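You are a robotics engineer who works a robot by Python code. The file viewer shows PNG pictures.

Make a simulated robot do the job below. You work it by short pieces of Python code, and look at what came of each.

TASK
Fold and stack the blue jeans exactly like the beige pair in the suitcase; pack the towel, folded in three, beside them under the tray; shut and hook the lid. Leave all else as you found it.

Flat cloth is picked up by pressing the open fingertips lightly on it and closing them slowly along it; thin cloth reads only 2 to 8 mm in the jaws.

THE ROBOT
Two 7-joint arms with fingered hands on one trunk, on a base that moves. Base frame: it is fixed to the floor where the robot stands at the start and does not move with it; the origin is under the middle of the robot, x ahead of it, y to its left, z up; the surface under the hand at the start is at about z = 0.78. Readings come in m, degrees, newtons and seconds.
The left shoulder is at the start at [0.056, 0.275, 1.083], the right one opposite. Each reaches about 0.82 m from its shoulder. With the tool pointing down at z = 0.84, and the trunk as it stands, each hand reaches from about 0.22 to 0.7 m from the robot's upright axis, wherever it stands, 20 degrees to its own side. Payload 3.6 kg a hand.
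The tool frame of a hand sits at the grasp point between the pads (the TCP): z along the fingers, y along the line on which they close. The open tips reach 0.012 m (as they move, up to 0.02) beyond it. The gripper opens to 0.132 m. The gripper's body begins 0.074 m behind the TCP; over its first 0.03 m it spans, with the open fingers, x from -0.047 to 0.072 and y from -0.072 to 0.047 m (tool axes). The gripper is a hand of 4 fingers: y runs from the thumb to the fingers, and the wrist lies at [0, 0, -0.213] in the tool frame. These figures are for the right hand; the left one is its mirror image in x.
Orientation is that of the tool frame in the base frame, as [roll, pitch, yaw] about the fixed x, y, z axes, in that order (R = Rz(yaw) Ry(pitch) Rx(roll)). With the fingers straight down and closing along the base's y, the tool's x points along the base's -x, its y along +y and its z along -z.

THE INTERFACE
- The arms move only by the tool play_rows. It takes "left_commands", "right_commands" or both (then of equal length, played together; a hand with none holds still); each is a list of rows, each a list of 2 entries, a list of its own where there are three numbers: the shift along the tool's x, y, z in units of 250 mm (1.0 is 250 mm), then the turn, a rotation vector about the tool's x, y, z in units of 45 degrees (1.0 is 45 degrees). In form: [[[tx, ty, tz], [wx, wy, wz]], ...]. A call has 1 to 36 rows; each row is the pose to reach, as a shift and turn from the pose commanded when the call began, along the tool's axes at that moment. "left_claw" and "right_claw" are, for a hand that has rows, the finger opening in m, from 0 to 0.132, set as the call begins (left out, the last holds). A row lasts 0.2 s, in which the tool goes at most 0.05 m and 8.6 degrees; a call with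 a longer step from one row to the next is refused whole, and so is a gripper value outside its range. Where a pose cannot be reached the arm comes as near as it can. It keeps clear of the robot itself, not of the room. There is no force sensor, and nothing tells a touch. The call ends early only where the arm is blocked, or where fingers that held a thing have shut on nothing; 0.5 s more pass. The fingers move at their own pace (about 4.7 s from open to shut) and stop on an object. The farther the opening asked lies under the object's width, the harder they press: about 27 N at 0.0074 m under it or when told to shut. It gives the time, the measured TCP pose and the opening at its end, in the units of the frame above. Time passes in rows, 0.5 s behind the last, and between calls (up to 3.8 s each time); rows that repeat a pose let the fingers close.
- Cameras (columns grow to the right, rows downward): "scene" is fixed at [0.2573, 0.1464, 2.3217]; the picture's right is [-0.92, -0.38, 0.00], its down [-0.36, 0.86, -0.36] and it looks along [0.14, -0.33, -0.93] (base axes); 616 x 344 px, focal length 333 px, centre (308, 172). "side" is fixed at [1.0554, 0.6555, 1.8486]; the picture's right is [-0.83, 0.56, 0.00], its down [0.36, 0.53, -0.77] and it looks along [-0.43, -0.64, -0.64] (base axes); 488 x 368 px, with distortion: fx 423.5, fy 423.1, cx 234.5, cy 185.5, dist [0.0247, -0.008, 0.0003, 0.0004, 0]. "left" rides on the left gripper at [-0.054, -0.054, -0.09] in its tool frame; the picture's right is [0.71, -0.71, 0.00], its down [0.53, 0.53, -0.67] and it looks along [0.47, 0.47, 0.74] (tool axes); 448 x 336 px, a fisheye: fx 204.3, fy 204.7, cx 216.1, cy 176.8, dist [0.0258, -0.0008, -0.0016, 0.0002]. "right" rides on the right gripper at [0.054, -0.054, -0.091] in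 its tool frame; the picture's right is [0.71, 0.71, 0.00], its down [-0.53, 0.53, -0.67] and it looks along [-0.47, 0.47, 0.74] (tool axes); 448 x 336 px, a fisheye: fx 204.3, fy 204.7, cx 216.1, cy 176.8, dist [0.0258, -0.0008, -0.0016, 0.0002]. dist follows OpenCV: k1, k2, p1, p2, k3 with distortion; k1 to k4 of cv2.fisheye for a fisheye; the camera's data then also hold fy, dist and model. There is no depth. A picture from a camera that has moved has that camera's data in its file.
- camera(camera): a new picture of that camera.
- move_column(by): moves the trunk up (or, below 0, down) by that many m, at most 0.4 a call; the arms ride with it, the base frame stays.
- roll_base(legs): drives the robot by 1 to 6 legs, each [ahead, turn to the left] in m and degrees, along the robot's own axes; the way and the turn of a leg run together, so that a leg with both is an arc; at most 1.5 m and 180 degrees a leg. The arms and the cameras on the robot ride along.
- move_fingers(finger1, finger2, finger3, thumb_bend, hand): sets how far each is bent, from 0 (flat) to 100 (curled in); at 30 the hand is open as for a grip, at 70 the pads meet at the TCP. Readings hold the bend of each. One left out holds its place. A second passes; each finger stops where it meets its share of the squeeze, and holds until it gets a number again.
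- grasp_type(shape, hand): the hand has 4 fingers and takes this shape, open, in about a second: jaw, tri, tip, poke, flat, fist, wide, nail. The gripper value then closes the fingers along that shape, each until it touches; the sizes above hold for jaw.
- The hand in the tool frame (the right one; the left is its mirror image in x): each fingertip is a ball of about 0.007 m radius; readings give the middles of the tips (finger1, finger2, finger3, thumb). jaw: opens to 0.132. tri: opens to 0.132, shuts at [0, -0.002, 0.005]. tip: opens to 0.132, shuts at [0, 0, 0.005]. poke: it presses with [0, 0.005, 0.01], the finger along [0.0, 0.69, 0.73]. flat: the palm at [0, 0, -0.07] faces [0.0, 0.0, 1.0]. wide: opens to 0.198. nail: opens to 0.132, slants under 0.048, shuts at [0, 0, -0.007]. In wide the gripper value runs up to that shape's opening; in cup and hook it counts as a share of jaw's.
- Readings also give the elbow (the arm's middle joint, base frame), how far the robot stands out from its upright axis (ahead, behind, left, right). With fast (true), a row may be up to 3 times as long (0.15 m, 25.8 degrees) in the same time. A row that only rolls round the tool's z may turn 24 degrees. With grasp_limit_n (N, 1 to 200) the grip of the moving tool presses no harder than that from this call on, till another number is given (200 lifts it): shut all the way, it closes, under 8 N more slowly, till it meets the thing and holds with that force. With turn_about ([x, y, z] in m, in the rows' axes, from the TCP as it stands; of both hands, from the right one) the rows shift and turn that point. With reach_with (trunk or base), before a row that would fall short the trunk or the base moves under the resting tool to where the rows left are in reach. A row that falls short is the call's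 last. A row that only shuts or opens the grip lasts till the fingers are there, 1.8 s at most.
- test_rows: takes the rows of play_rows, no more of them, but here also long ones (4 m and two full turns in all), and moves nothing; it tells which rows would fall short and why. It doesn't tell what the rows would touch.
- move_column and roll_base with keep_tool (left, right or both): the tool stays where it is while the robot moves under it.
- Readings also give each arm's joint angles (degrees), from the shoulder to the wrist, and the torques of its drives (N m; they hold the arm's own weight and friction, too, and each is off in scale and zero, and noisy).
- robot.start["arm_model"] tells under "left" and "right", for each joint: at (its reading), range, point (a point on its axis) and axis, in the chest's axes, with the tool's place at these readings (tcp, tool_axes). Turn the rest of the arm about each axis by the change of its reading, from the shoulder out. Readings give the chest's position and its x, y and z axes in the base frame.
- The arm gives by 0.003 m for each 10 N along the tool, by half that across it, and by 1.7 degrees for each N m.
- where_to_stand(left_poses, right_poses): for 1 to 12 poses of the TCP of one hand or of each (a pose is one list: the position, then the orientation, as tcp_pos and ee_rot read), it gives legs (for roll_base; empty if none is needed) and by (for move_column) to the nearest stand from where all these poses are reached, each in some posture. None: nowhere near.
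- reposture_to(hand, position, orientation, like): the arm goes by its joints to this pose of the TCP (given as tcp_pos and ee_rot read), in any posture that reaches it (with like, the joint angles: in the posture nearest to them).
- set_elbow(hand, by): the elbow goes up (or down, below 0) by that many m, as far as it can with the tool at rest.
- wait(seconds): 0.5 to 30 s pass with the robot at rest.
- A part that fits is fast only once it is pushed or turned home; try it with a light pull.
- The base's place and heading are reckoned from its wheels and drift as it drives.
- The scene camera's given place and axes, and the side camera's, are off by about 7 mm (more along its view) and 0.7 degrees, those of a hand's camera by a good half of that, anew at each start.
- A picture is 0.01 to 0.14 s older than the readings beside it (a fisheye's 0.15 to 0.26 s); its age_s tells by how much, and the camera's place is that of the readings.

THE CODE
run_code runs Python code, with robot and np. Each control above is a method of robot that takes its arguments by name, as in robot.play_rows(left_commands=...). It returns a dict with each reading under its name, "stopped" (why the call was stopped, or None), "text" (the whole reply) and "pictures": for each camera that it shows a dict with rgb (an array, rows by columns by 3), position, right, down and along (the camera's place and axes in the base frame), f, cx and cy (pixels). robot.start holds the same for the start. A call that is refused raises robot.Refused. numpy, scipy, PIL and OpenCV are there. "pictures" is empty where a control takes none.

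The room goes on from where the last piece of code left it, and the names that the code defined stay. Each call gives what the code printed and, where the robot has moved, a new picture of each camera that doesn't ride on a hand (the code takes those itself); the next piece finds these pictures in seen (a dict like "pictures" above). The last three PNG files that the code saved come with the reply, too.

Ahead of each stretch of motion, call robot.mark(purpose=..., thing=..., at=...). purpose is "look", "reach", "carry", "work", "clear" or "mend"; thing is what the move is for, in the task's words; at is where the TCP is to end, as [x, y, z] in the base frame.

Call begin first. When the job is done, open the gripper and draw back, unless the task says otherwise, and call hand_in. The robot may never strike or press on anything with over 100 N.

Request:
begin()

```text
The code runs in /workdir/runs/start0.
time_s: 0.0
left_tcp_pos: [0.414, 0.0267, 0.9733]
left_ee_rot: [179.7, -0.2, 179.7]
left_width: 0.1319
left_shape: jaw
left_bend: [30.0, 30.0, 30.0, 30.0]
left_fingertips: [[-0.0728, 0.0003, 0.0053], [0.0006, 0.0734, 0.0048], [0.0727, 0.0, 0.0056], [0.0007, -0.0732, 0.0041]]
left_joint angles: [102.7, 29.9, -67.3, 94.5, -78.1, 97.6, -3.0]
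left_joint torques: [19.67, 3.43, 6.23, 0.52, -0.01, 0.3, 0.16]
left_elbow: [0.361, 0.292, 1.1501]
right_tcp_pos: [0.3002, -0.2887, 0.9441]
right_ee_rot: [-179.4, 0.1, -179.9]
right_width: 0.1319
right_shape: jaw
right_bend: [30.0, 30.0, 30.0, 30.0]
right_fingertips: [[0.0714, 0.0008, 0.0053], [0.0003, 0.0719, 0.0056], [-0.0722, -0.0003, 0.0047], [0.0002, -0.0733, 0.0063]]
right_joint angles: [51.8, 78.9, -21.6, 141.4, -73.6, 106.0, 164.9]
right_joint torques: [8.13, 6.54, 3.93, -1.33, -0.02, -0.02, 0.03]
right_elbow: [0.1919, -0.5612, 1.065]
trunk travel left (down, up): [-0.338, 0.338]
robot x, y, heading: [-0.0012, -0.0013, 0.1]
stands out: [0.5, 0.26, 0.38, 0.61]
chest position: [0.0247, 0.0153, 1.0637]
chest axes: [[0.9969, -0.0009, -0.079], [-0.0002, 0.9999, -0.0144], [0.079, 0.0144, 0.9968]]
at 0 s; pictures: scene, side
```

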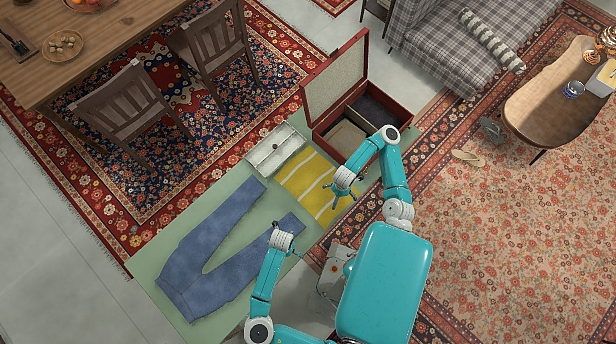

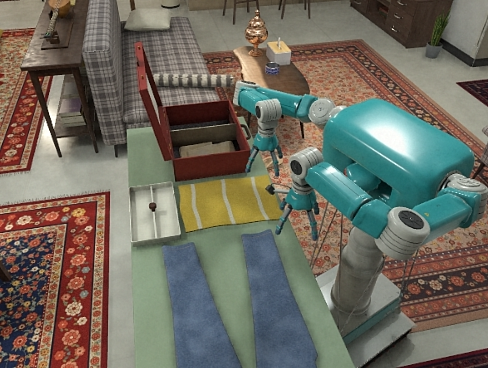

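```python
import cv2, json
from PIL import Image
print(robot.start.keys())
for k,v in robot.start.items():
    if k not in ('pictures','text'): print(k, v)
P=robot.start['pictures']
for n,p in P.items():
    print(n,{k:v for k,v in p.items() if k!='rgb'})
def up(rgb,box=None,s=3,name='a.png'):
    im=Image.fromarray(rgb)
    if box: im=im.crop(box)
    im=im.resize((int(im.width*s),int(im.height*s)),Image.BICUBIC)
    im.save(name)
up(P['scene']['rgb'],(230,20,430,240),5,'a.png')
up(P['side']['rgb'],(110,30,330,260),5,'b.png')
up(P['scene']['rgb'],(110,140,350,344),5,'c.png')
```

```text
dict_keys(['stopped', 'text', 'time_s', 'left_tcp_pos', 'left_ee_rot', 'left_width', 'left_shape', 'left_bend', 'left_fingertips', 'left_joint angles', 'left_joint torques', 'left_elbow', 'right_tcp_pos', 'right_ee_rot', 'right_width', 'right_shape', 'right_bend', 'right_fingertips', 'right_joint angles', 'right_joint torques', 'right_elbow', 'trunk travel left (down, up)', 'robot x, y, heading', 'stands out', 'chest position', 'chest axes', 'pictures', 'arm_model'])
stopped None
time_s 0.0
left_tcp_pos [0.414, 0.0267, 0.9733]
left_ee_rot [179.7, -0.2, 179.7]
left_width 0.1319
left_shape jaw
left_bend [30.0, 30.0, 30.0, 30.0]
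left_fingertips [[-0.0728, 0.0003, 0.0053], [0.0006, 0.0734, 0.0048], [0.0727, 0.0, 0.0056], [0.0007, -0.0732, 0.0041]]
left_joint angles [102.7, 29.9, -67.3, 94.5, -78.1, 97.6, -3.0]
left_joint torques [19.67, 3.43, 6.23, 0.52, -0.01, 0.3, 0.16]
left_elbow [0.361, 0.292, 1.1501]
right_tcp_pos [0.3002, -0.2887, 0.9441]
right_ee_rot [-179.4, 0.1, -179.9]
right_width 0.1319
right_shape jaw
right_bend [30.0, 30.0, 30.0, 30.0]
right_fingertips [[0.0714, 0.0008, 0.0053], [0.0003, 0.0719, 0.0056], [-0.0722, -0.0003, 0.0047], [0.0002, -0.0733, 0.0063]]
right_joint angles [51.8, 78.9, -21.6, 141.4, -73.6, 106.0, 164.9]
right_joint torques [8.13, 6.54, 3.93, -1.33, -0.02, -0.02, 0.03]
right_elbow [0.1919, -0.5612, 1.065]
trunk travel left (down, up) [-0.338, 0.338]
robot x, y, heading [-0.0012, -0.0013, 0.1]
stands out [0.5, 0.26, 0.38, 0.61]
chest position [0.0247, 0.0153, 1.0637]
chest axes [[0.9969, -0.0009, -0.079], [-0.0002, 0.9999, -0.0144], [0.079, 0.0144, 0.9968]]
arm_model {'left': {'at': [102.68, 29.88, -67.25, 94.45, -78.11, 97.57, -3.04], 'range': [[-66.0, 170.0], [-23.0, 147.0], [-147.0, 147.0], [2.0, 144.0], [-164.0, 164.0], [-115.0, 115.0], [-172.0, 172.0]], 'point': [[0.0098, 0.1993, 0.001], [0.0291, 0.2598, 0.0255], [0.1179, 0.2732, 0.0518], [0.3285, 0.2759, 0.1167], [0.3599, 0.1862, 0.1345], [0.3675, -0.0085, 0.1545], [0.3722, -0.0066, 0.0997]], 'axis': [[0.0039, -0.951, -0.3092], [-0.2281, -0.3019, 0.9257], [-0.949, -0.1437, -0.2807], [0.2945, -0.086, -0.9518], [-0.0387, 0.9941, -0.1018], [0.9951, 0.0477, 0.0872], [-0.0856, -0.0338, 0.9958]], 'slides': [False, False, False, False, False, False, False], 'tcp': [0.3857, -0.0013, -0.0575], 'tool_axes': [[-0.9963, 0.0053, -0.0855], [0.0024, 0.9994, 0.0342], [0.0856, 0.0338, -0.9958]]}, 'right': {'at': [51.8, 78.9,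 -21.63, 141.45, -73.59, 106.03, 164.89], 'range': [[-66.0, 170.0], [-23.0, 147.0], [-147.0, 147.0], [2.0, 144.0], [-164.0, 164.0], [-115.0, 115.0], [-172.0, 172.0]], 'point': [[0.0103, -0.2298, -0.0051], [0.0261, -0.2956, 0.0014], [0.061, -0.3824, -0.0013], [0.1667, -0.5756, 0.0059], [0.2128, -0.5002, 0.0449], [0.2563, -0.3194, 0.1064], [0.2613, -0.3184, 0.0517]], 'axis': [[-0.0017, -0.9595, 0.2818], [-0.6109, -0.2221, -0.7599], [0.3736, -0.9271, -0.0294], [-0.4236, -0.1988, 0.8838], [0.2221, 0.9231, 0.3141], [-0.9621, 0.2598, -0.0831], [0.0908, 0.0177, -0.9957]], 'slides': [False, False, False, False, False, False, False], 'tcp': [0.2756, -0.3156, -0.1056], 'tool_axes': [[-0.9959, -0.0009, -0.0908], [-0.0025, 0.9998, 0.0176], [0.0908, 0.0177, -0.9957]]}}
scene {'position': array([0.2573, 0.1464, 2.3217]), 'right': array([-0.9246, -0.3809,  0.    ]), 'down': array([-0.3559,  0.8641, -0.3558]), 'along': array([ 0.1355, -0.329 , -0.9345]), 'f': 333.4, 'cx': 308.0, 'cy': 172.0, 'age_s': 0.046}
right {'position': array([ 0.2458, -0.3413,  1.0348]), 'right': array([-0.708 ,  0.7062, -0.009 ]), 'down': array([0.5235, 0.5332, 0.6646]), 'along': array([ 0.4741,  0.4658, -0.7472]), 'f': 204.3, 'cx': 216.1, 'cy': 176.8, 'fy': 204.7, 'dist': array([ 0.0258, -0.0008, -0.0016,  0.0002]), 'model': 'fisheye', 'age_s': 0.198}
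left {'position': array([ 0.468 , -0.0283,  1.0629]), 'right': array([-0.7107, -0.7035, -0.0027]), 'down': array([-0.5218,  0.5245,  0.6728]), 'along': array([-0.4719,  0.4796, -0.7398]), 'f': 204.3, 'cx': 216.1, 'cy': 176.8, 'fy': 204.7, 'dist': array([ 0.0258, -0.0008, -0.0016,  0.0002]), 'model': 'fisheye', 'age_s': 0.213}
side {'position': array([1.0554, 0.6555, 1.8486]), 'right': array([-0.8295,  0.5585,  0.    ]), 'down': array([ 0.3585,  0.5324, -0.7668]), 'along': array([-0.4283, -0.636 , -0.6419]), 'f': 423.5, 'cx': 234.5, 'cy': 185.5, 'fy': 423.1, 'dist': array([ 0.0247, -0.008 ,  0.0003,  0.0004,  0.    ]), 'model': 'radial', 'age_s': 0.073}
at 0 s; pictures: a.png, b.png, c.png
```

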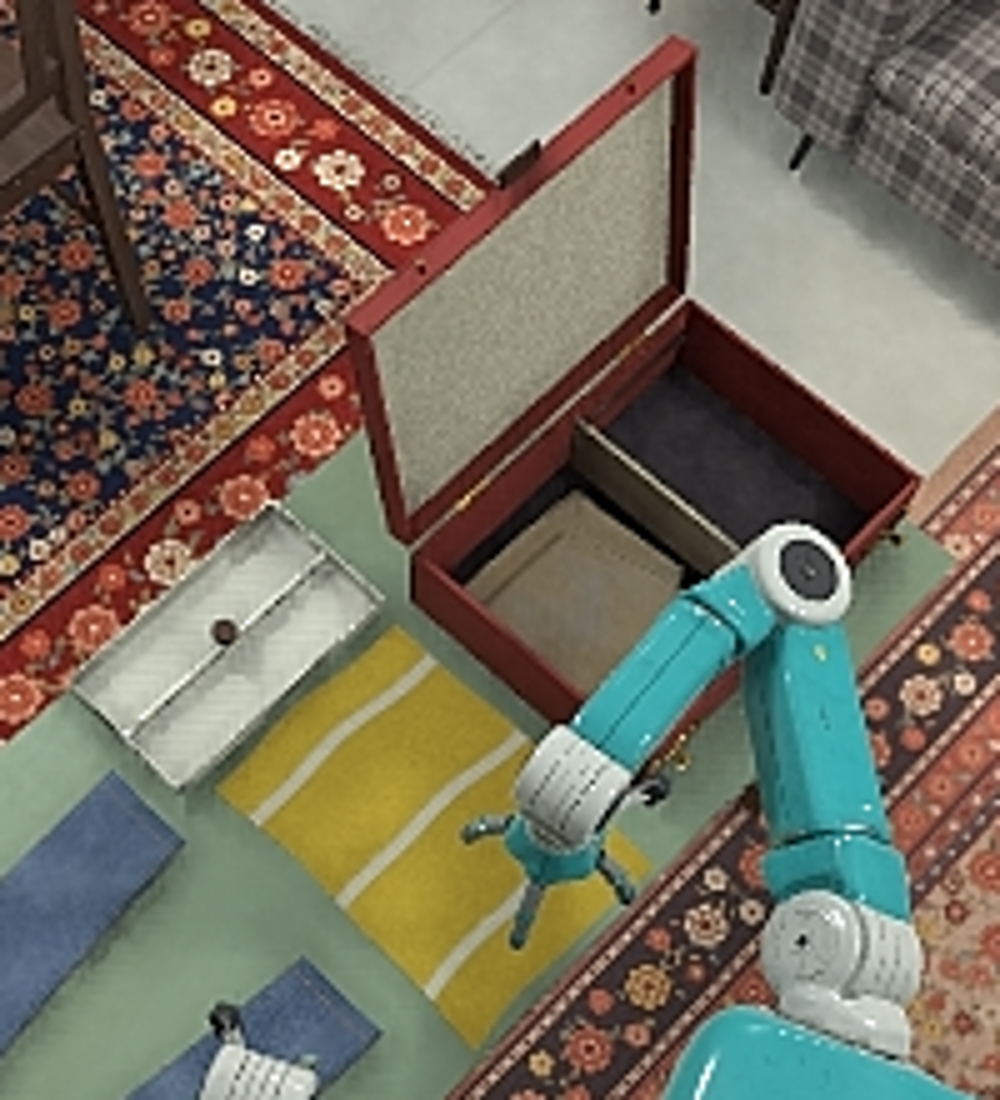

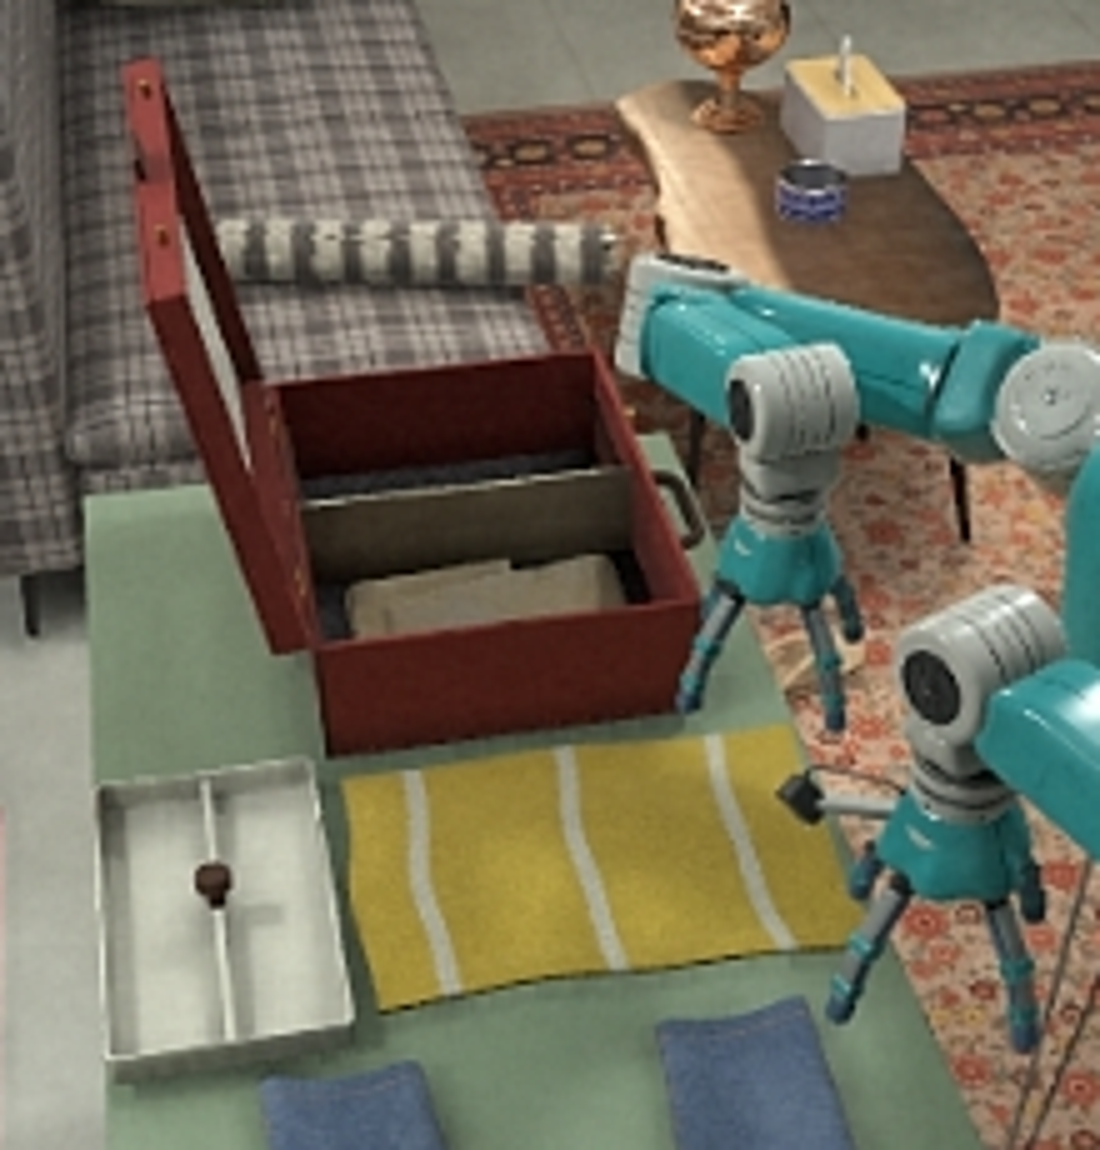

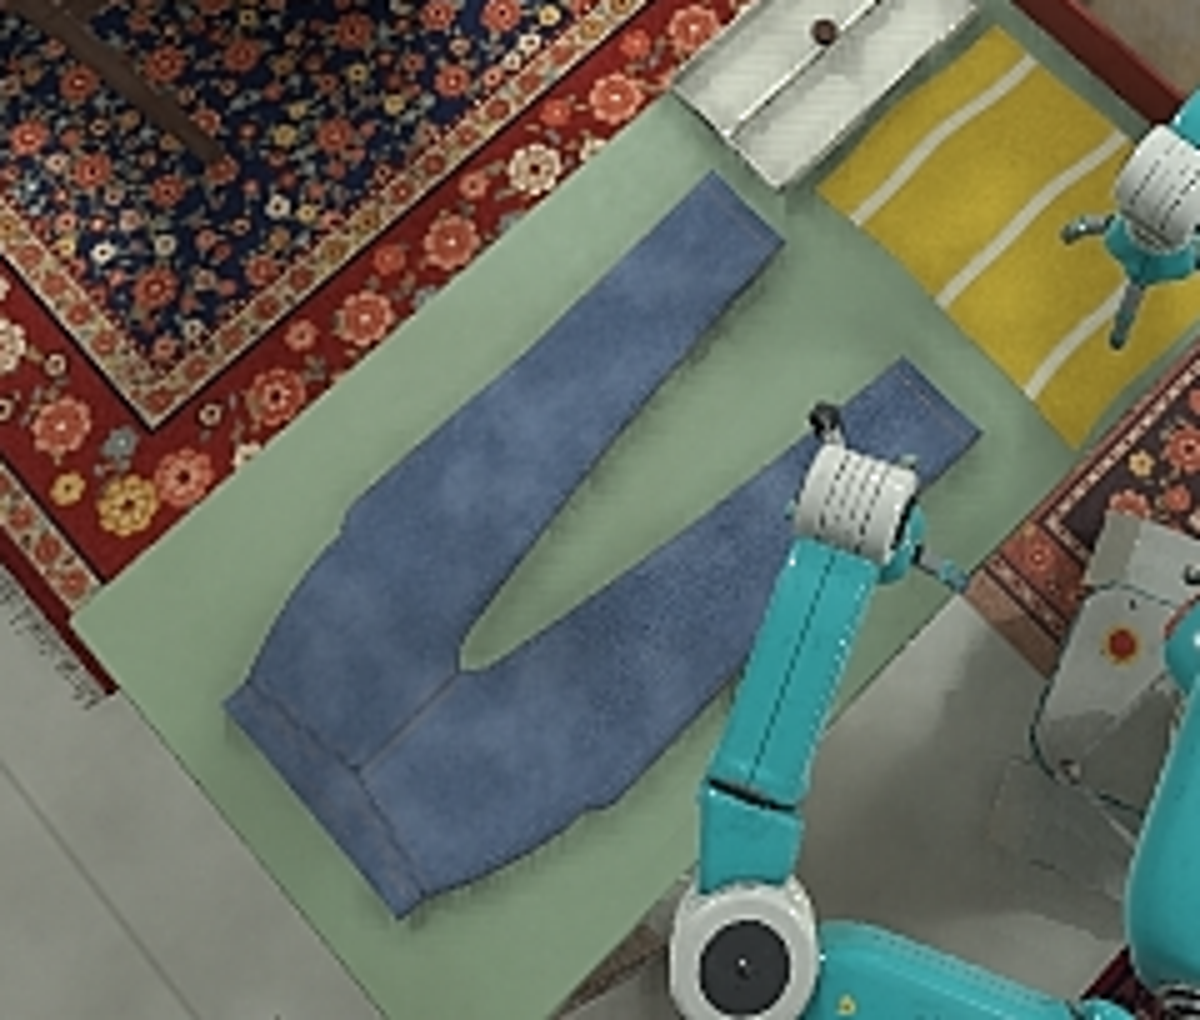

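```python
from scipy.spatial.transform import Rotation as Rot
def proj(c,X):
    X=np.asarray(X,float); d=X-np.asarray(c['position'])
    x=d@np.asarray(c['right']); y=d@np.asarray(c['down']); z=d@np.asarray(c['along'])
    fx=c['f']; fy=c.get('fy',fx); m=c.get('model')
    if m=='fisheye':
        r=np.hypot(x,y)+1e-12; th=np.arctan2(r,z); k=c['dist']
        td=th*(1+k[0]*th**2+k[1]*th**4+k[2]*th**6+k[3]*th**8)
        a=x/r*td; b=y/r*td
    else:
        a=x/z; b=y/z
        if m=='radial':
            k1,k2,p1,p2,k3=c['dist']; r2=a*a+b*b; s=1+k1*r2+k2*r2**2+k3*r2**3
            a,b=a*s+2*p1*a*b+p2*(r2+2*a*a), b*s+p1*(r2+2*b*b)+2*p2*a*b
    return np.stack([c['cx']+fx*a,c['cy']+fy*b],-1)
def ray(c,uv):
    u,v=uv; fx=c['f']; fy=c.get('fy',fx); a=(u-c['cx'])/fx; b=(v-c['cy'])/fy; m=c.get('model')
    if m=='fisheye':
        td=np.hypot(a,b)+1e-12; k=c['dist']; th=td
        for i in range(20): th=td/(1+k[0]*th**2+k[1]*th**4+k[2]*th**6+k[3]*th**8)
        d=np.array([a/td*np.sin(th),b/td*np.sin(th),np.cos(th)])
    else:
        if m=='radial':
            k1,k2,p1,p2,k3=c['dist']; x,y=a,b
            for i in range(20):
                r2=x*x+y*y; s=1+k1*r2+k2*r2**2+k3*r2**3
                x,y=(a-2*p1*x*y-p2*(r2+2*x*x))/s,(b-p1*(r2+2*y*y)-2*p2*x*y)/s
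            a,b=x,y
        d=np.array([a,b,1.]); d/=np.linalg.norm(d)
    return d[0]*np.asarray(c['right'])+d[1]*np.asarray(c['down'])+d[2]*np.asarray(c['along'])
def onz(c,uv,z):
    d=ray(c,uv); o=np.asarray(c['position']); return o+d*(z-o[2])/d[2]
def tri(obs):
    A=np.zeros((3,3)); b=np.zeros(3)
    for c,uv in obs:
        d=ray(c,uv); M=np.eye(3)-np.outer(d,d); A+=M; b+=M@np.asarray(c['position'])
    X=np.linalg.solve(A,b)
    return X,[float(np.linalg.norm(np.cross(X-np.asarray(c['position']),ray(c,uv)))) for c,uv in obs]
def ortho(c,z,xr,yr,res=0.001,name=None,grid=0.05,pts=None):
    # picture: up = +x, left = +y
    xs=np.arange(xr[1],xr[0],-res); ys=np.arange(yr[1],yr[0],-res)
    X,Y=np.meshgrid(xs,ys,indexing='ij'); W=np.stack([X,Y,np.full_like(X,z)],-1)
    uv=proj(c,W).astype(np.float32)
    im=cv2.remap(c['rgb'],uv[...,0],uv[...,1],cv2.INTER_CUBIC)
    im=np.ascontiguousarray(im)
    if grid:
        ov=im.copy()
        for x in np.arange(np.ceil(xr[0]/grid)*grid,xr[1],grid):
            r=int(round((xr[1]-x)/res)); cv2.line(ov,(0,r),(im.shape[1],r),(255,255,255),1)
        for y in np.arange(np.ceil(yr[0]/grid)*grid,yr[1],grid):
            q=int(round((yr[1]-y)/res)); cv2.line(ov,(q,0),(q,im.shape[0]),(255,255,255),1)
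        im=cv2.addWeighted(ov,0.25,im,0.75,0)
        for x in np.arange(np.ceil(xr[0]/grid)*grid,xr[1],grid):
            r=int(round((xr[1]-x)/res)); cv2.putText(im,'%.2f'%x,(2,r-2),0,0.4,(255,255,0),1)
        for y in np.arange(np.ceil(yr[0]/grid)*grid,yr[1],grid):
            q=int(round((yr[1]-y)/res)); cv2.putText(im,'%.2f'%y,(q+2,12),0,0.35,(255,255,0),1)
    if pts is not None:
        for p in pts: cv2.circle(im,(int(round((yr[1]-p[1])/res)),int(round((xr[1]-p[0])/res))),3,(255,0,255),-1)
    if name: Image.fromarray(im).save(name)
    return im
np.set_printoptions(precision=4,suppress=True)
ortho(P['scene'],0.78,(0.0,1.2),(-0.9,0.9),0.0012,'a.png',0.1)
ortho(P['side'],0.78,(0.0,1.2),(-0.9,0.9),0.0012,'b.png',0.1)
im=np.hstack([P['left']['rgb'],P['right']['rgb']]); up(im,None,2,'c.png')
```

```text
at 0 s; pictures: a.png, b.png, c.png
```

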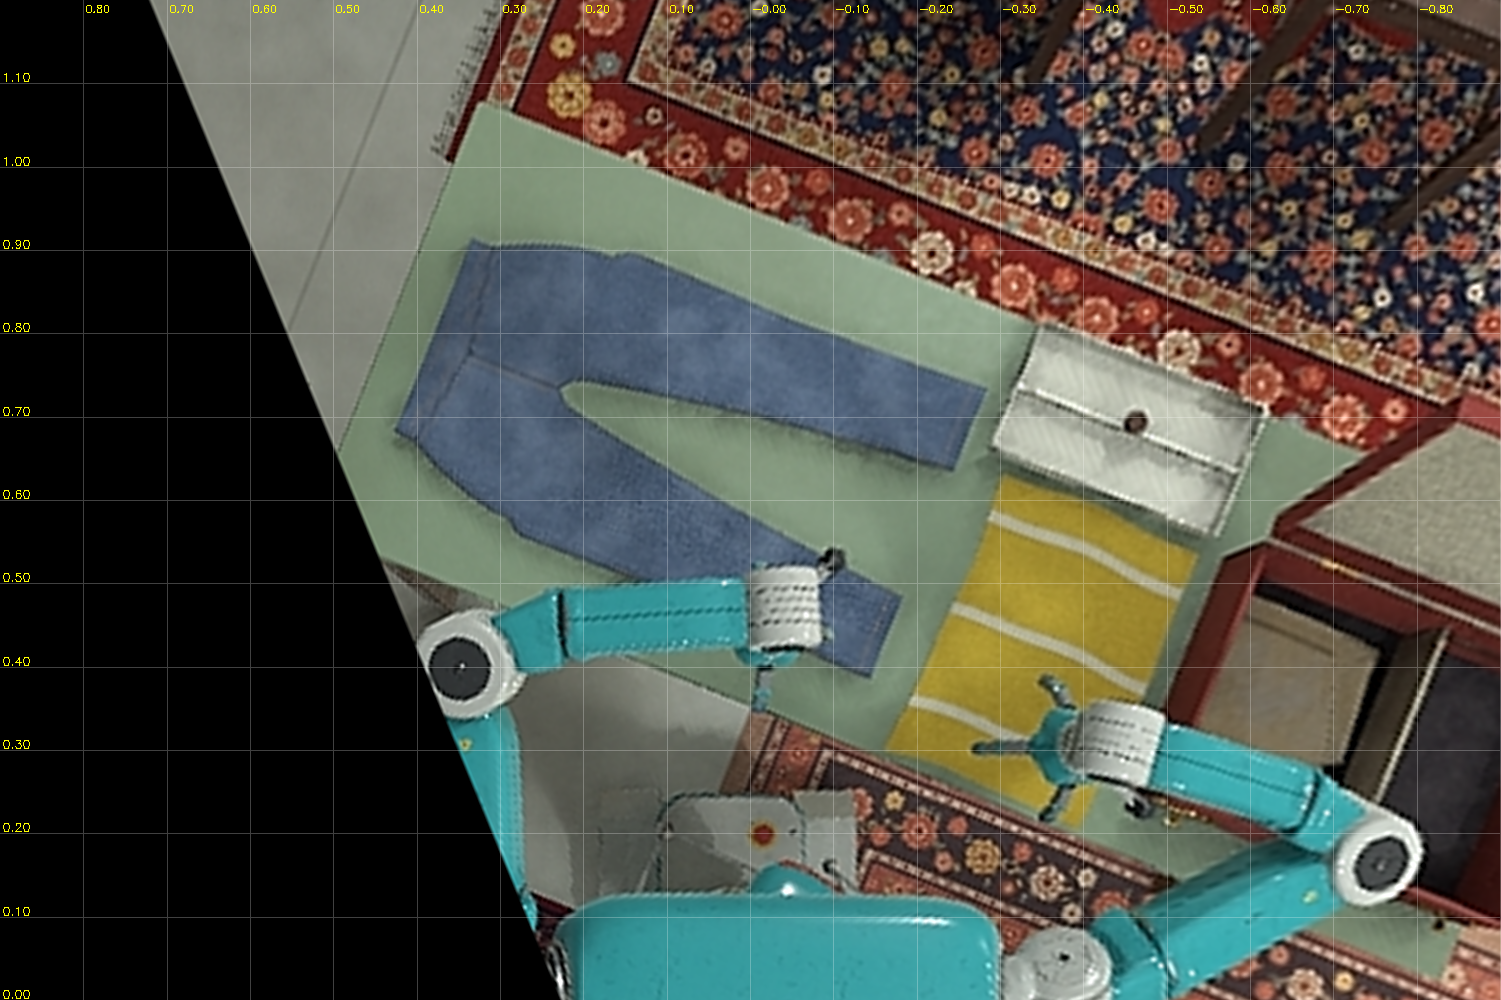

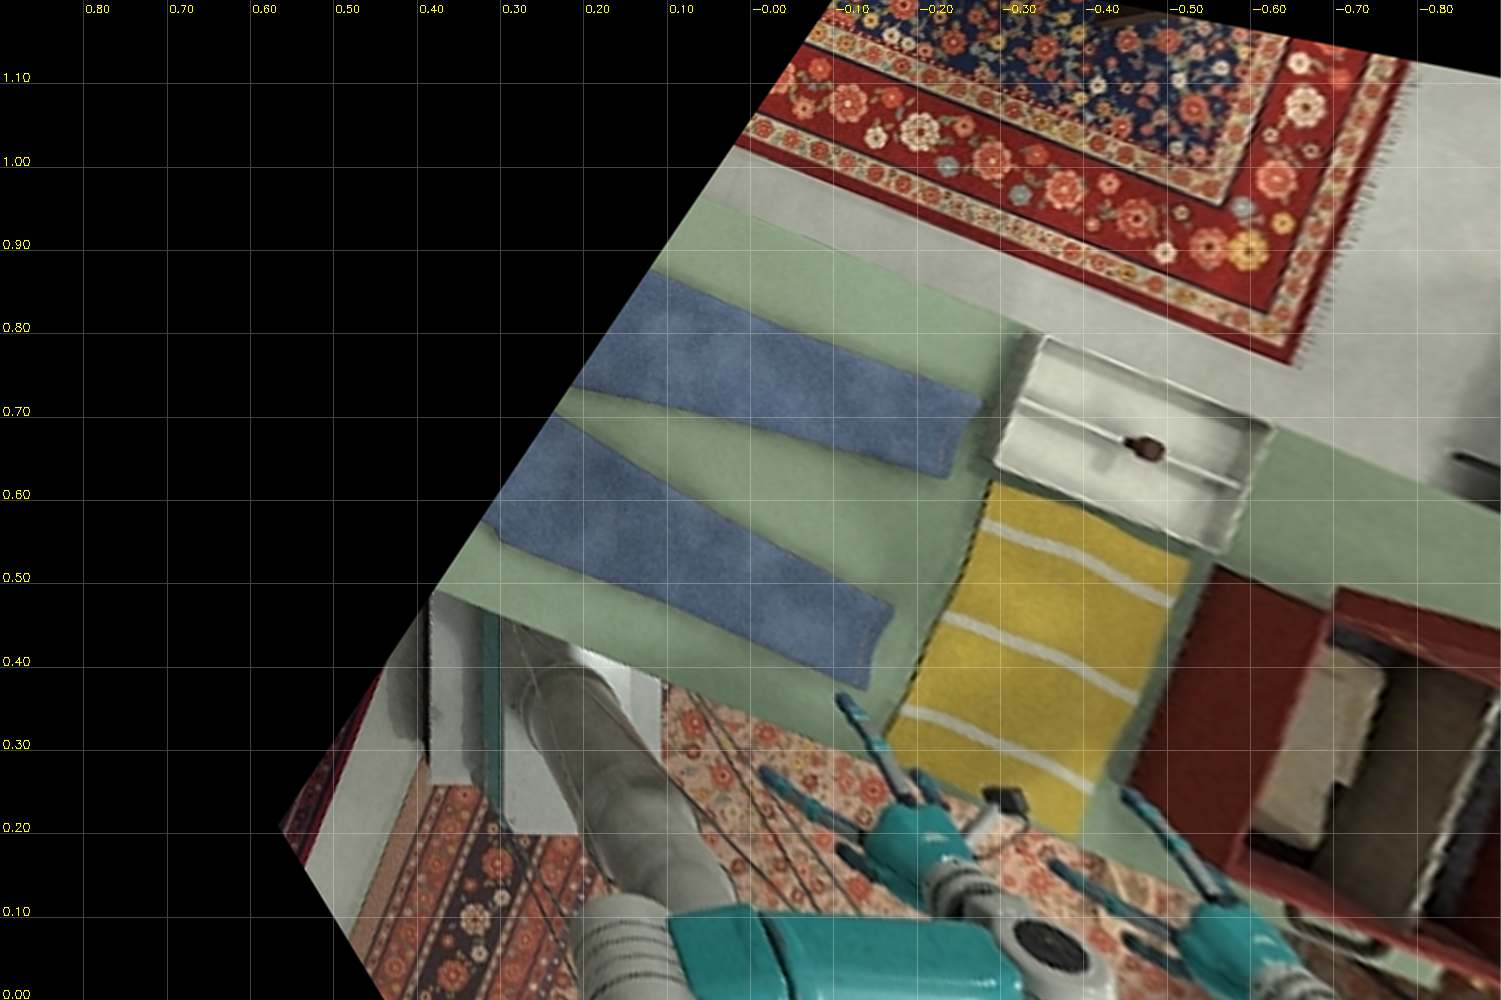

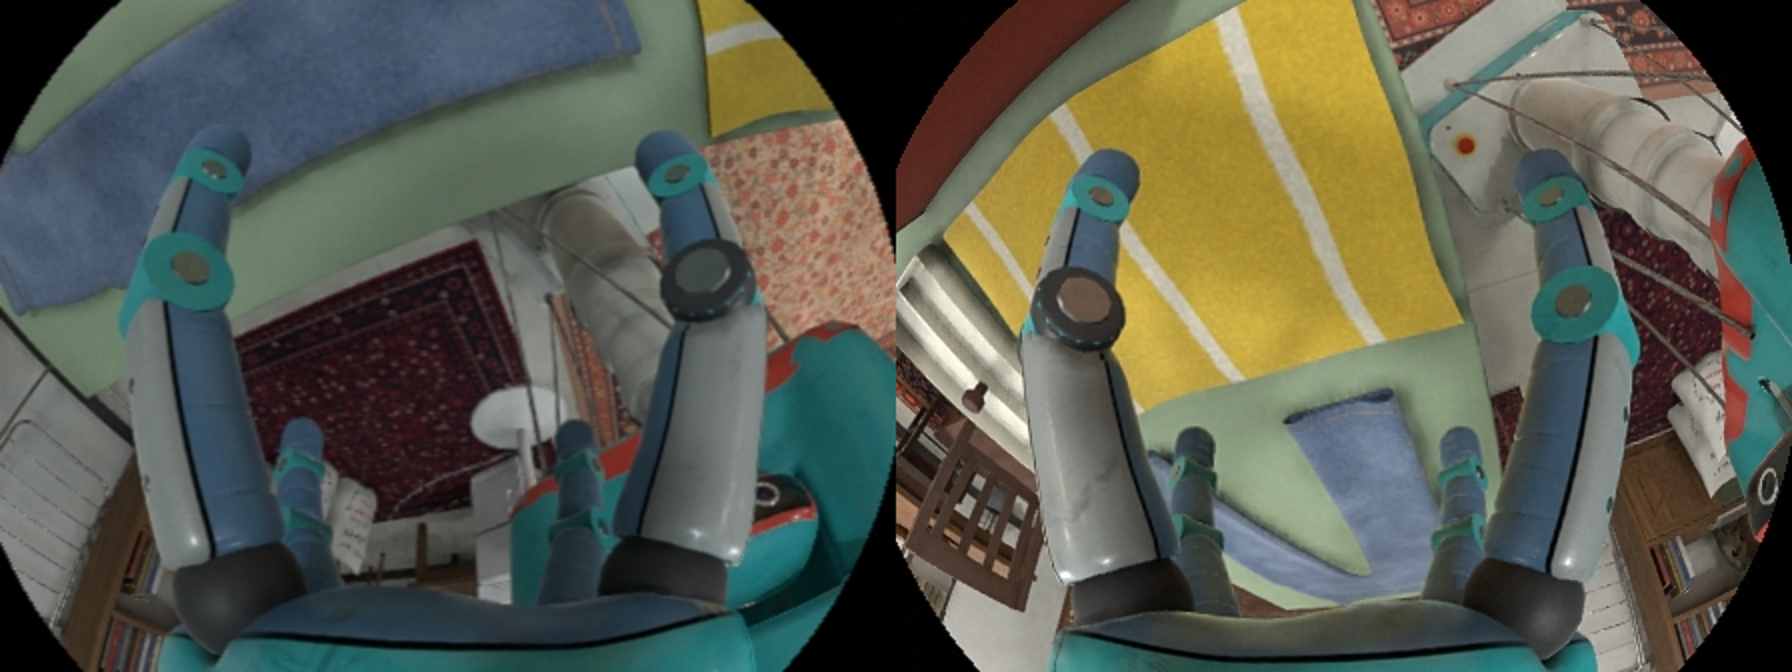

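```python
def shot(n,k=1):
    ims=[]
    for i in range(k):
        r=robot.camera(camera=n); c=r['pictures'][n]; ims.append(c['rgb'].astype(np.float32))
    c=dict(c); c['rgb']=np.clip(np.mean(ims,0),0,255).astype(np.uint8); c['f32']=np.mean(ims,0); c['t']=r.get('time_s')
    return c
TH=np.radians(-21.5)
EU=np.array([np.cos(TH),np.sin(TH),0]); EV=np.array([-np.sin(TH),np.cos(TH),0]); EZ=np.array([0,0,1.])
RT=np.stack([EU,EV,EZ],1)
def T2B(p): return np.asarray(p,float)@RT.T
def B2T(p): return np.asarray(p,float)@RT
def gam(im,g=1.0,gain=1.0): return (np.clip((im.astype(np.float32)/255*gain),0,1)**g*255).astype(np.uint8)
def orthoT(c,z,ur,vr,res=0.001,name=None,grid=0.05,pts=None,g=1.0,gain=1.0,lines=None):
    xs=np.arange(ur[1],ur[0],-res); ys=np.arange(vr[1],vr[0],-res)
    X,Y=np.meshgrid(xs,ys,indexing='ij'); W=T2B(np.stack([X,Y,np.full_like(X,z)],-1))
    uv=proj(c,W).astype(np.float32)
    im=cv2.remap(c['rgb'],uv[...,0],uv[...,1],cv2.INTER_CUBIC)
    im=np.ascontiguousarray(gam(im,g,gain))
    xr,yr=ur,vr
    if grid:
        ov=im.copy()
        for x in np.arange(np.ceil(xr[0]/grid)*grid,xr[1],grid):
            r=int(round((xr[1]-x)/res)); cv2.line(ov,(0,r),(im.shape[1],r),(255,255,255),1)
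        for y in np.arange(np.ceil(yr[0]/grid)*grid,yr[1],grid):
            q=int(round((yr[1]-y)/res)); cv2.line(ov,(q,0),(q,im.shape[0]),(255,255,255),1)
        im=cv2.addWeighted(ov,0.2,im,0.8,0)
        for x in np.arange(np.ceil(xr[0]/grid)*grid,xr[1],grid):
            r=int(round((xr[1]-x)/res)); cv2.putText(im,'%.2f'%x,(2,r-2),0,0.4,(255,255,0),1)
        for y in np.arange(np.ceil(yr[0]/grid)*grid,yr[1],grid):
            q=int(round((yr[1]-y)/res)); cv2.putText(im,'%.2f'%y,(q+2,12),0,0.35,(255,255,0),1)
    f=lambda p:(int(round((yr[1]-p[1])/res)),int(round((xr[1]-p[0])/res)))
    if pts is not None:
        for p in pts: cv2.circle(im,f(p),3,(255,0,255),-1)
    if lines is not None:
        for L in lines:
            for a,b in zip(L[:-1],L[1:]): cv2.line(im,f(a),f(b),(255,0,255),1)
    if name: Image.fromarray(im).save(name)
    return im
S0=shot('scene',12); D0=shot('side',12)
print(S0['t'],D0['t'])
orthoT(S0,0.78,(0.2,0.95),(-0.85,0.8),0.001,'a.png',0.05)
orthoT(S0,0.80,(0.25,0.75),(-0.85,-0.25),0.0005,'b.png',0.05,g=0.7,gain=1.3)
up(gam(D0['rgb'],0.7,1.3),(160,95,260,185),12,'c.png')
```

```text
None None
at 0 s; pictures: a.png, b.png, c.png
```

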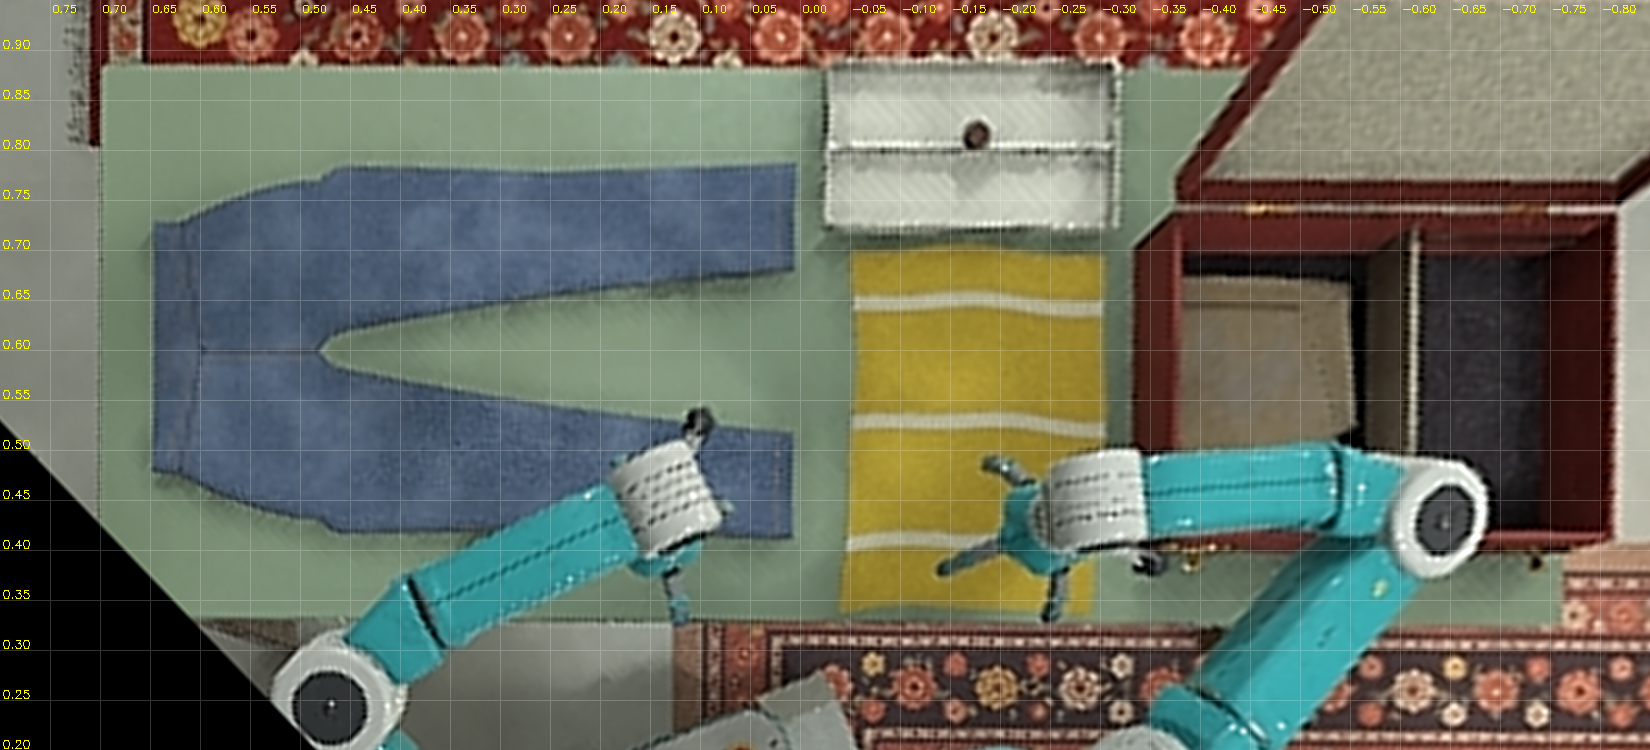

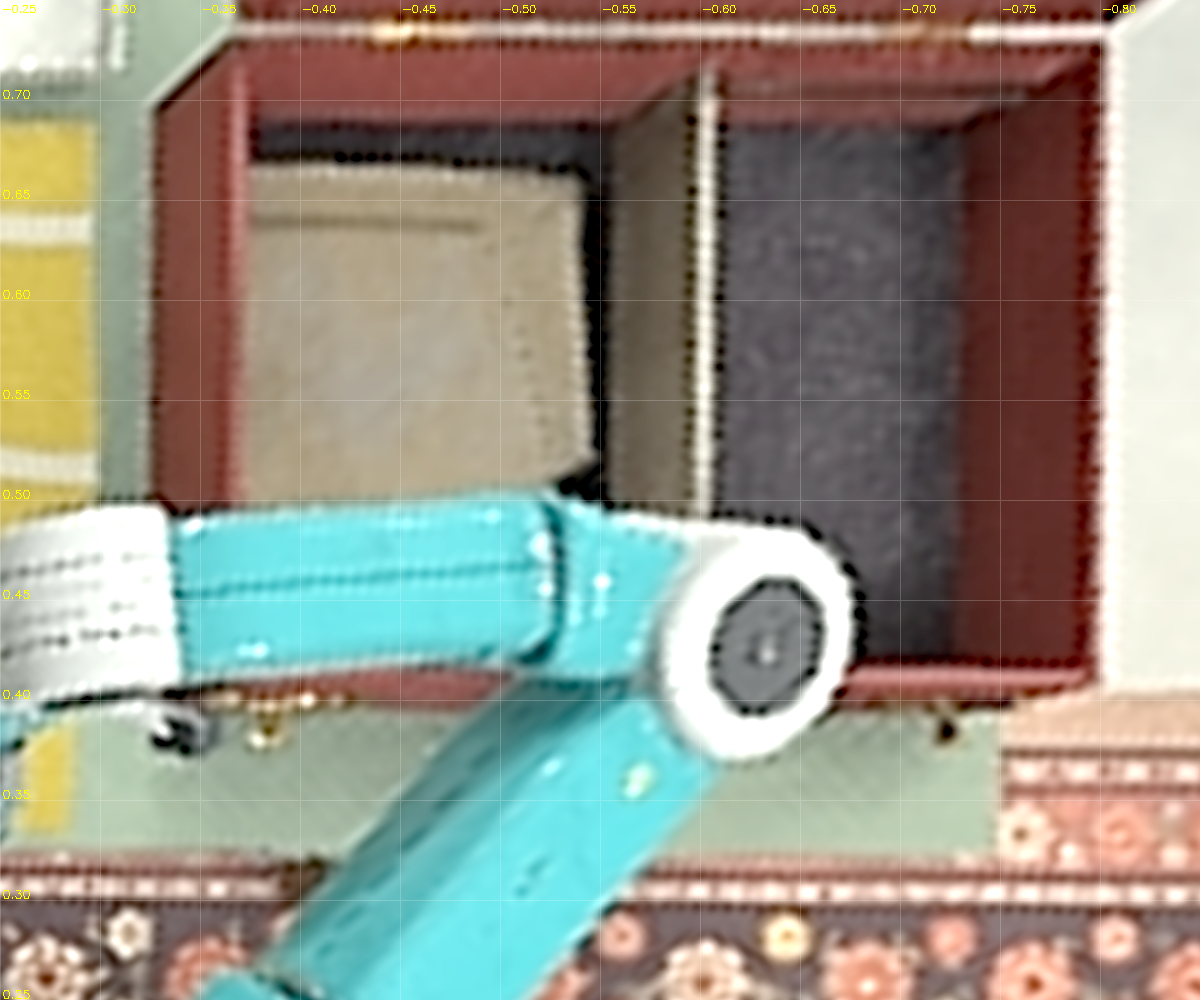

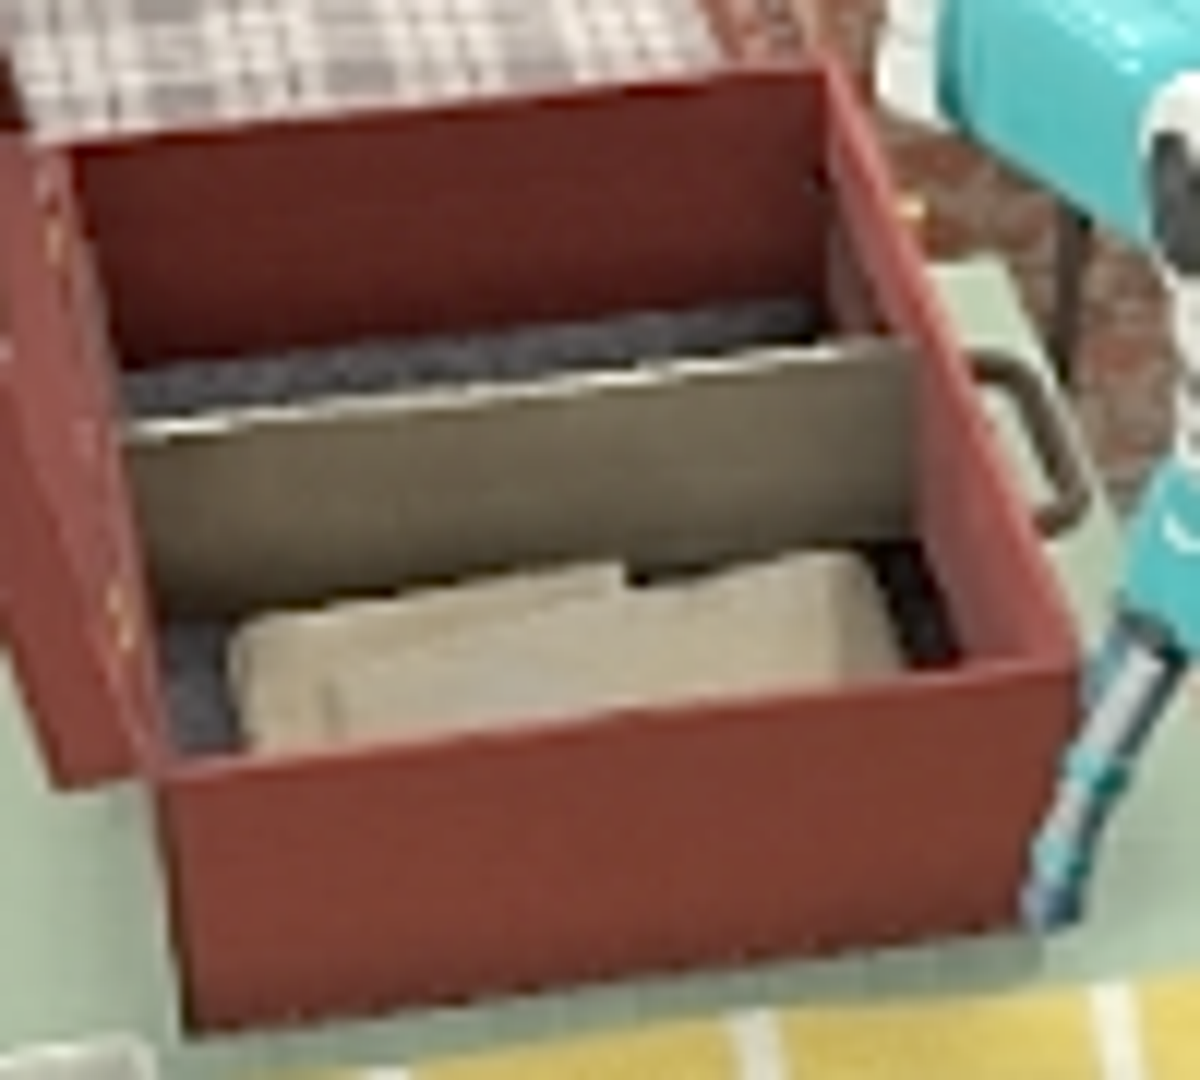

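```python
def sc(x,y): return (230+x/5-0.5,20+y/5-0.5)
def sd(x,y): return (160+x/12-0.5,95+y/12-0.5)
def sb(x,y): return (110+x/5-0.5,30+y/5-0.5)
pairs={'rimLB':(sc(412,548),sd(160,775)),'botLB':(sc(412,600),sd(185,1035)),'rimRF':(sc(920,480),sd(828,62)),
'towelFL':(sc(217,790),sb(380,1010)),'towelFR':(sc(397,623),sb(342,775)),
'hemFar_in':(sc(186,843),sb(420,1062)),'hemFar_out':(sc(112,770),sb(260,1078)),'hemNear_in':(sc(303,957),sb(655,1022)),'hemNear_out':(sc(384,1033),sb(803,995)),
'knob':(sc(224,632),sb(212,880)),'trayNL':(sc(176,787),sb(352,1027)),'trayNR':(sc(384,598),sb(310,760)),'trayFR':(sc(278,502),sb(97,787)),'trayFL':(sc(74,688),sb(107,1060)),
'lidLtop':(sc(347,322),sb(148,303)),'lidLtop2':(sc(366,336),sb(186,293)),'lidRtop':(sc(675,35),sb(124,66)),'lidRtop2':(sc(696,47),sb(158,58)),'pinL':(sc(420,268),sb(162,236)),'pinR':(sc(630,90),sb(145,88)),
'tableNR':(sc(955,563),sb(668,435)),'hookR':(sc(897,540),sb(630,412))}
for k,(a,b) in pairs.items():
    X,e=tri([(S0,a),(D0,b)]); print(k,B2T(X),np.round(e,4))
# fingertips check
def tool(r,h):
    return np.array(r[h+'_tcp_pos']),Rot.from_euler('xyz',r[h+'_ee_rot'],degrees=True).as_matrix()
def draw(c,pts,box,s,name,g=1.0):
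    im=np.array(Image.fromarray(gam(c['rgb'],g)).crop(box).resize((int((box[2]-box[0])*s),int((box[3]-box[1])*s)),Image.BICUBIC))
    for p in pts:
        u,v=proj(c,p); cv2.circle(im,(int((u+0.5-box[0])*s),int((v+0.5-box[1])*s)),3,(255,0,255),-1)
    Image.fromarray(im).save(name)
r=robot.start; tips=[]
for h in('left','right'):
    p,R=tool(r,h); tips+=[p+R@np.array(t) for t in r[h+'_fingertips']]
draw(S0,tips,(260,170,380,280),8,'a.png'); draw(D0,tips,(230,130,340,260),8,'b.png')
up(gam(np.hstack([shot('left',6)['rgb'],shot('right',6)['rgb']]),0.7),None,2,'c.png')
```

```text
rimLB [ 0.696  -0.3304  0.8918] [0.0074 0.0074]
botLB [ 0.696  -0.331   0.7832] [0.0053 0.0053]
rimRF [ 0.3921 -0.729   0.8959] [0.0036 0.0036]
towelFL [ 0.6914 -0.049   0.779 ] [0.0063 0.0063]
towelFR [ 0.6875 -0.3     0.7875] [0.0055 0.0055]
hemFar_in [0.6717 0.0109 0.785 ] [0.0064 0.0064]
hemFar_out [0.7772 0.0096 0.7923] [0.0051 0.0051]
hemNear_in [0.5094 0.0132 0.7893] [0.0065 0.0065]
hemNear_out [0.404  0.0128 0.792 ] [0.0066 0.0066]
knob [ 0.7937 -0.1627  0.8201] [0.0053 0.0053]
trayNL [ 0.7143 -0.0192  0.7988] [0.0078 0.0078]
trayNR [ 0.7109 -0.3055  0.8027] [0.0059 0.0059]
trayFR [ 0.8719 -0.3123  0.7974] [0.0031 0.0031]
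trayFL [ 0.8723 -0.0251  0.7933] [0.0012 0.0012]
lidLtop [ 0.7752 -0.3296  1.1864] [0.0015 0.0015]
lidLtop2 [ 0.7504 -0.3269  1.1929] [0.0025 0.0025]
lidRtop [ 0.7743 -0.7361  1.1917] [0.002 0.002]
lidRtop2 [ 0.7477 -0.7317  1.1986] [0.0033 0.0033]
pinL [ 0.761  -0.4006  1.2001] [0.0023 0.0023]
pinR [ 0.7586 -0.6553  1.2031] [0.0007 0.0006]
tableNR [ 0.3196 -0.7467  0.7882] [0.0064 0.0064]
hookR [ 0.3709 -0.6852  0.8547] [0.006 0.006]
at 0 s; pictures: a.png, b.png, c.png
```

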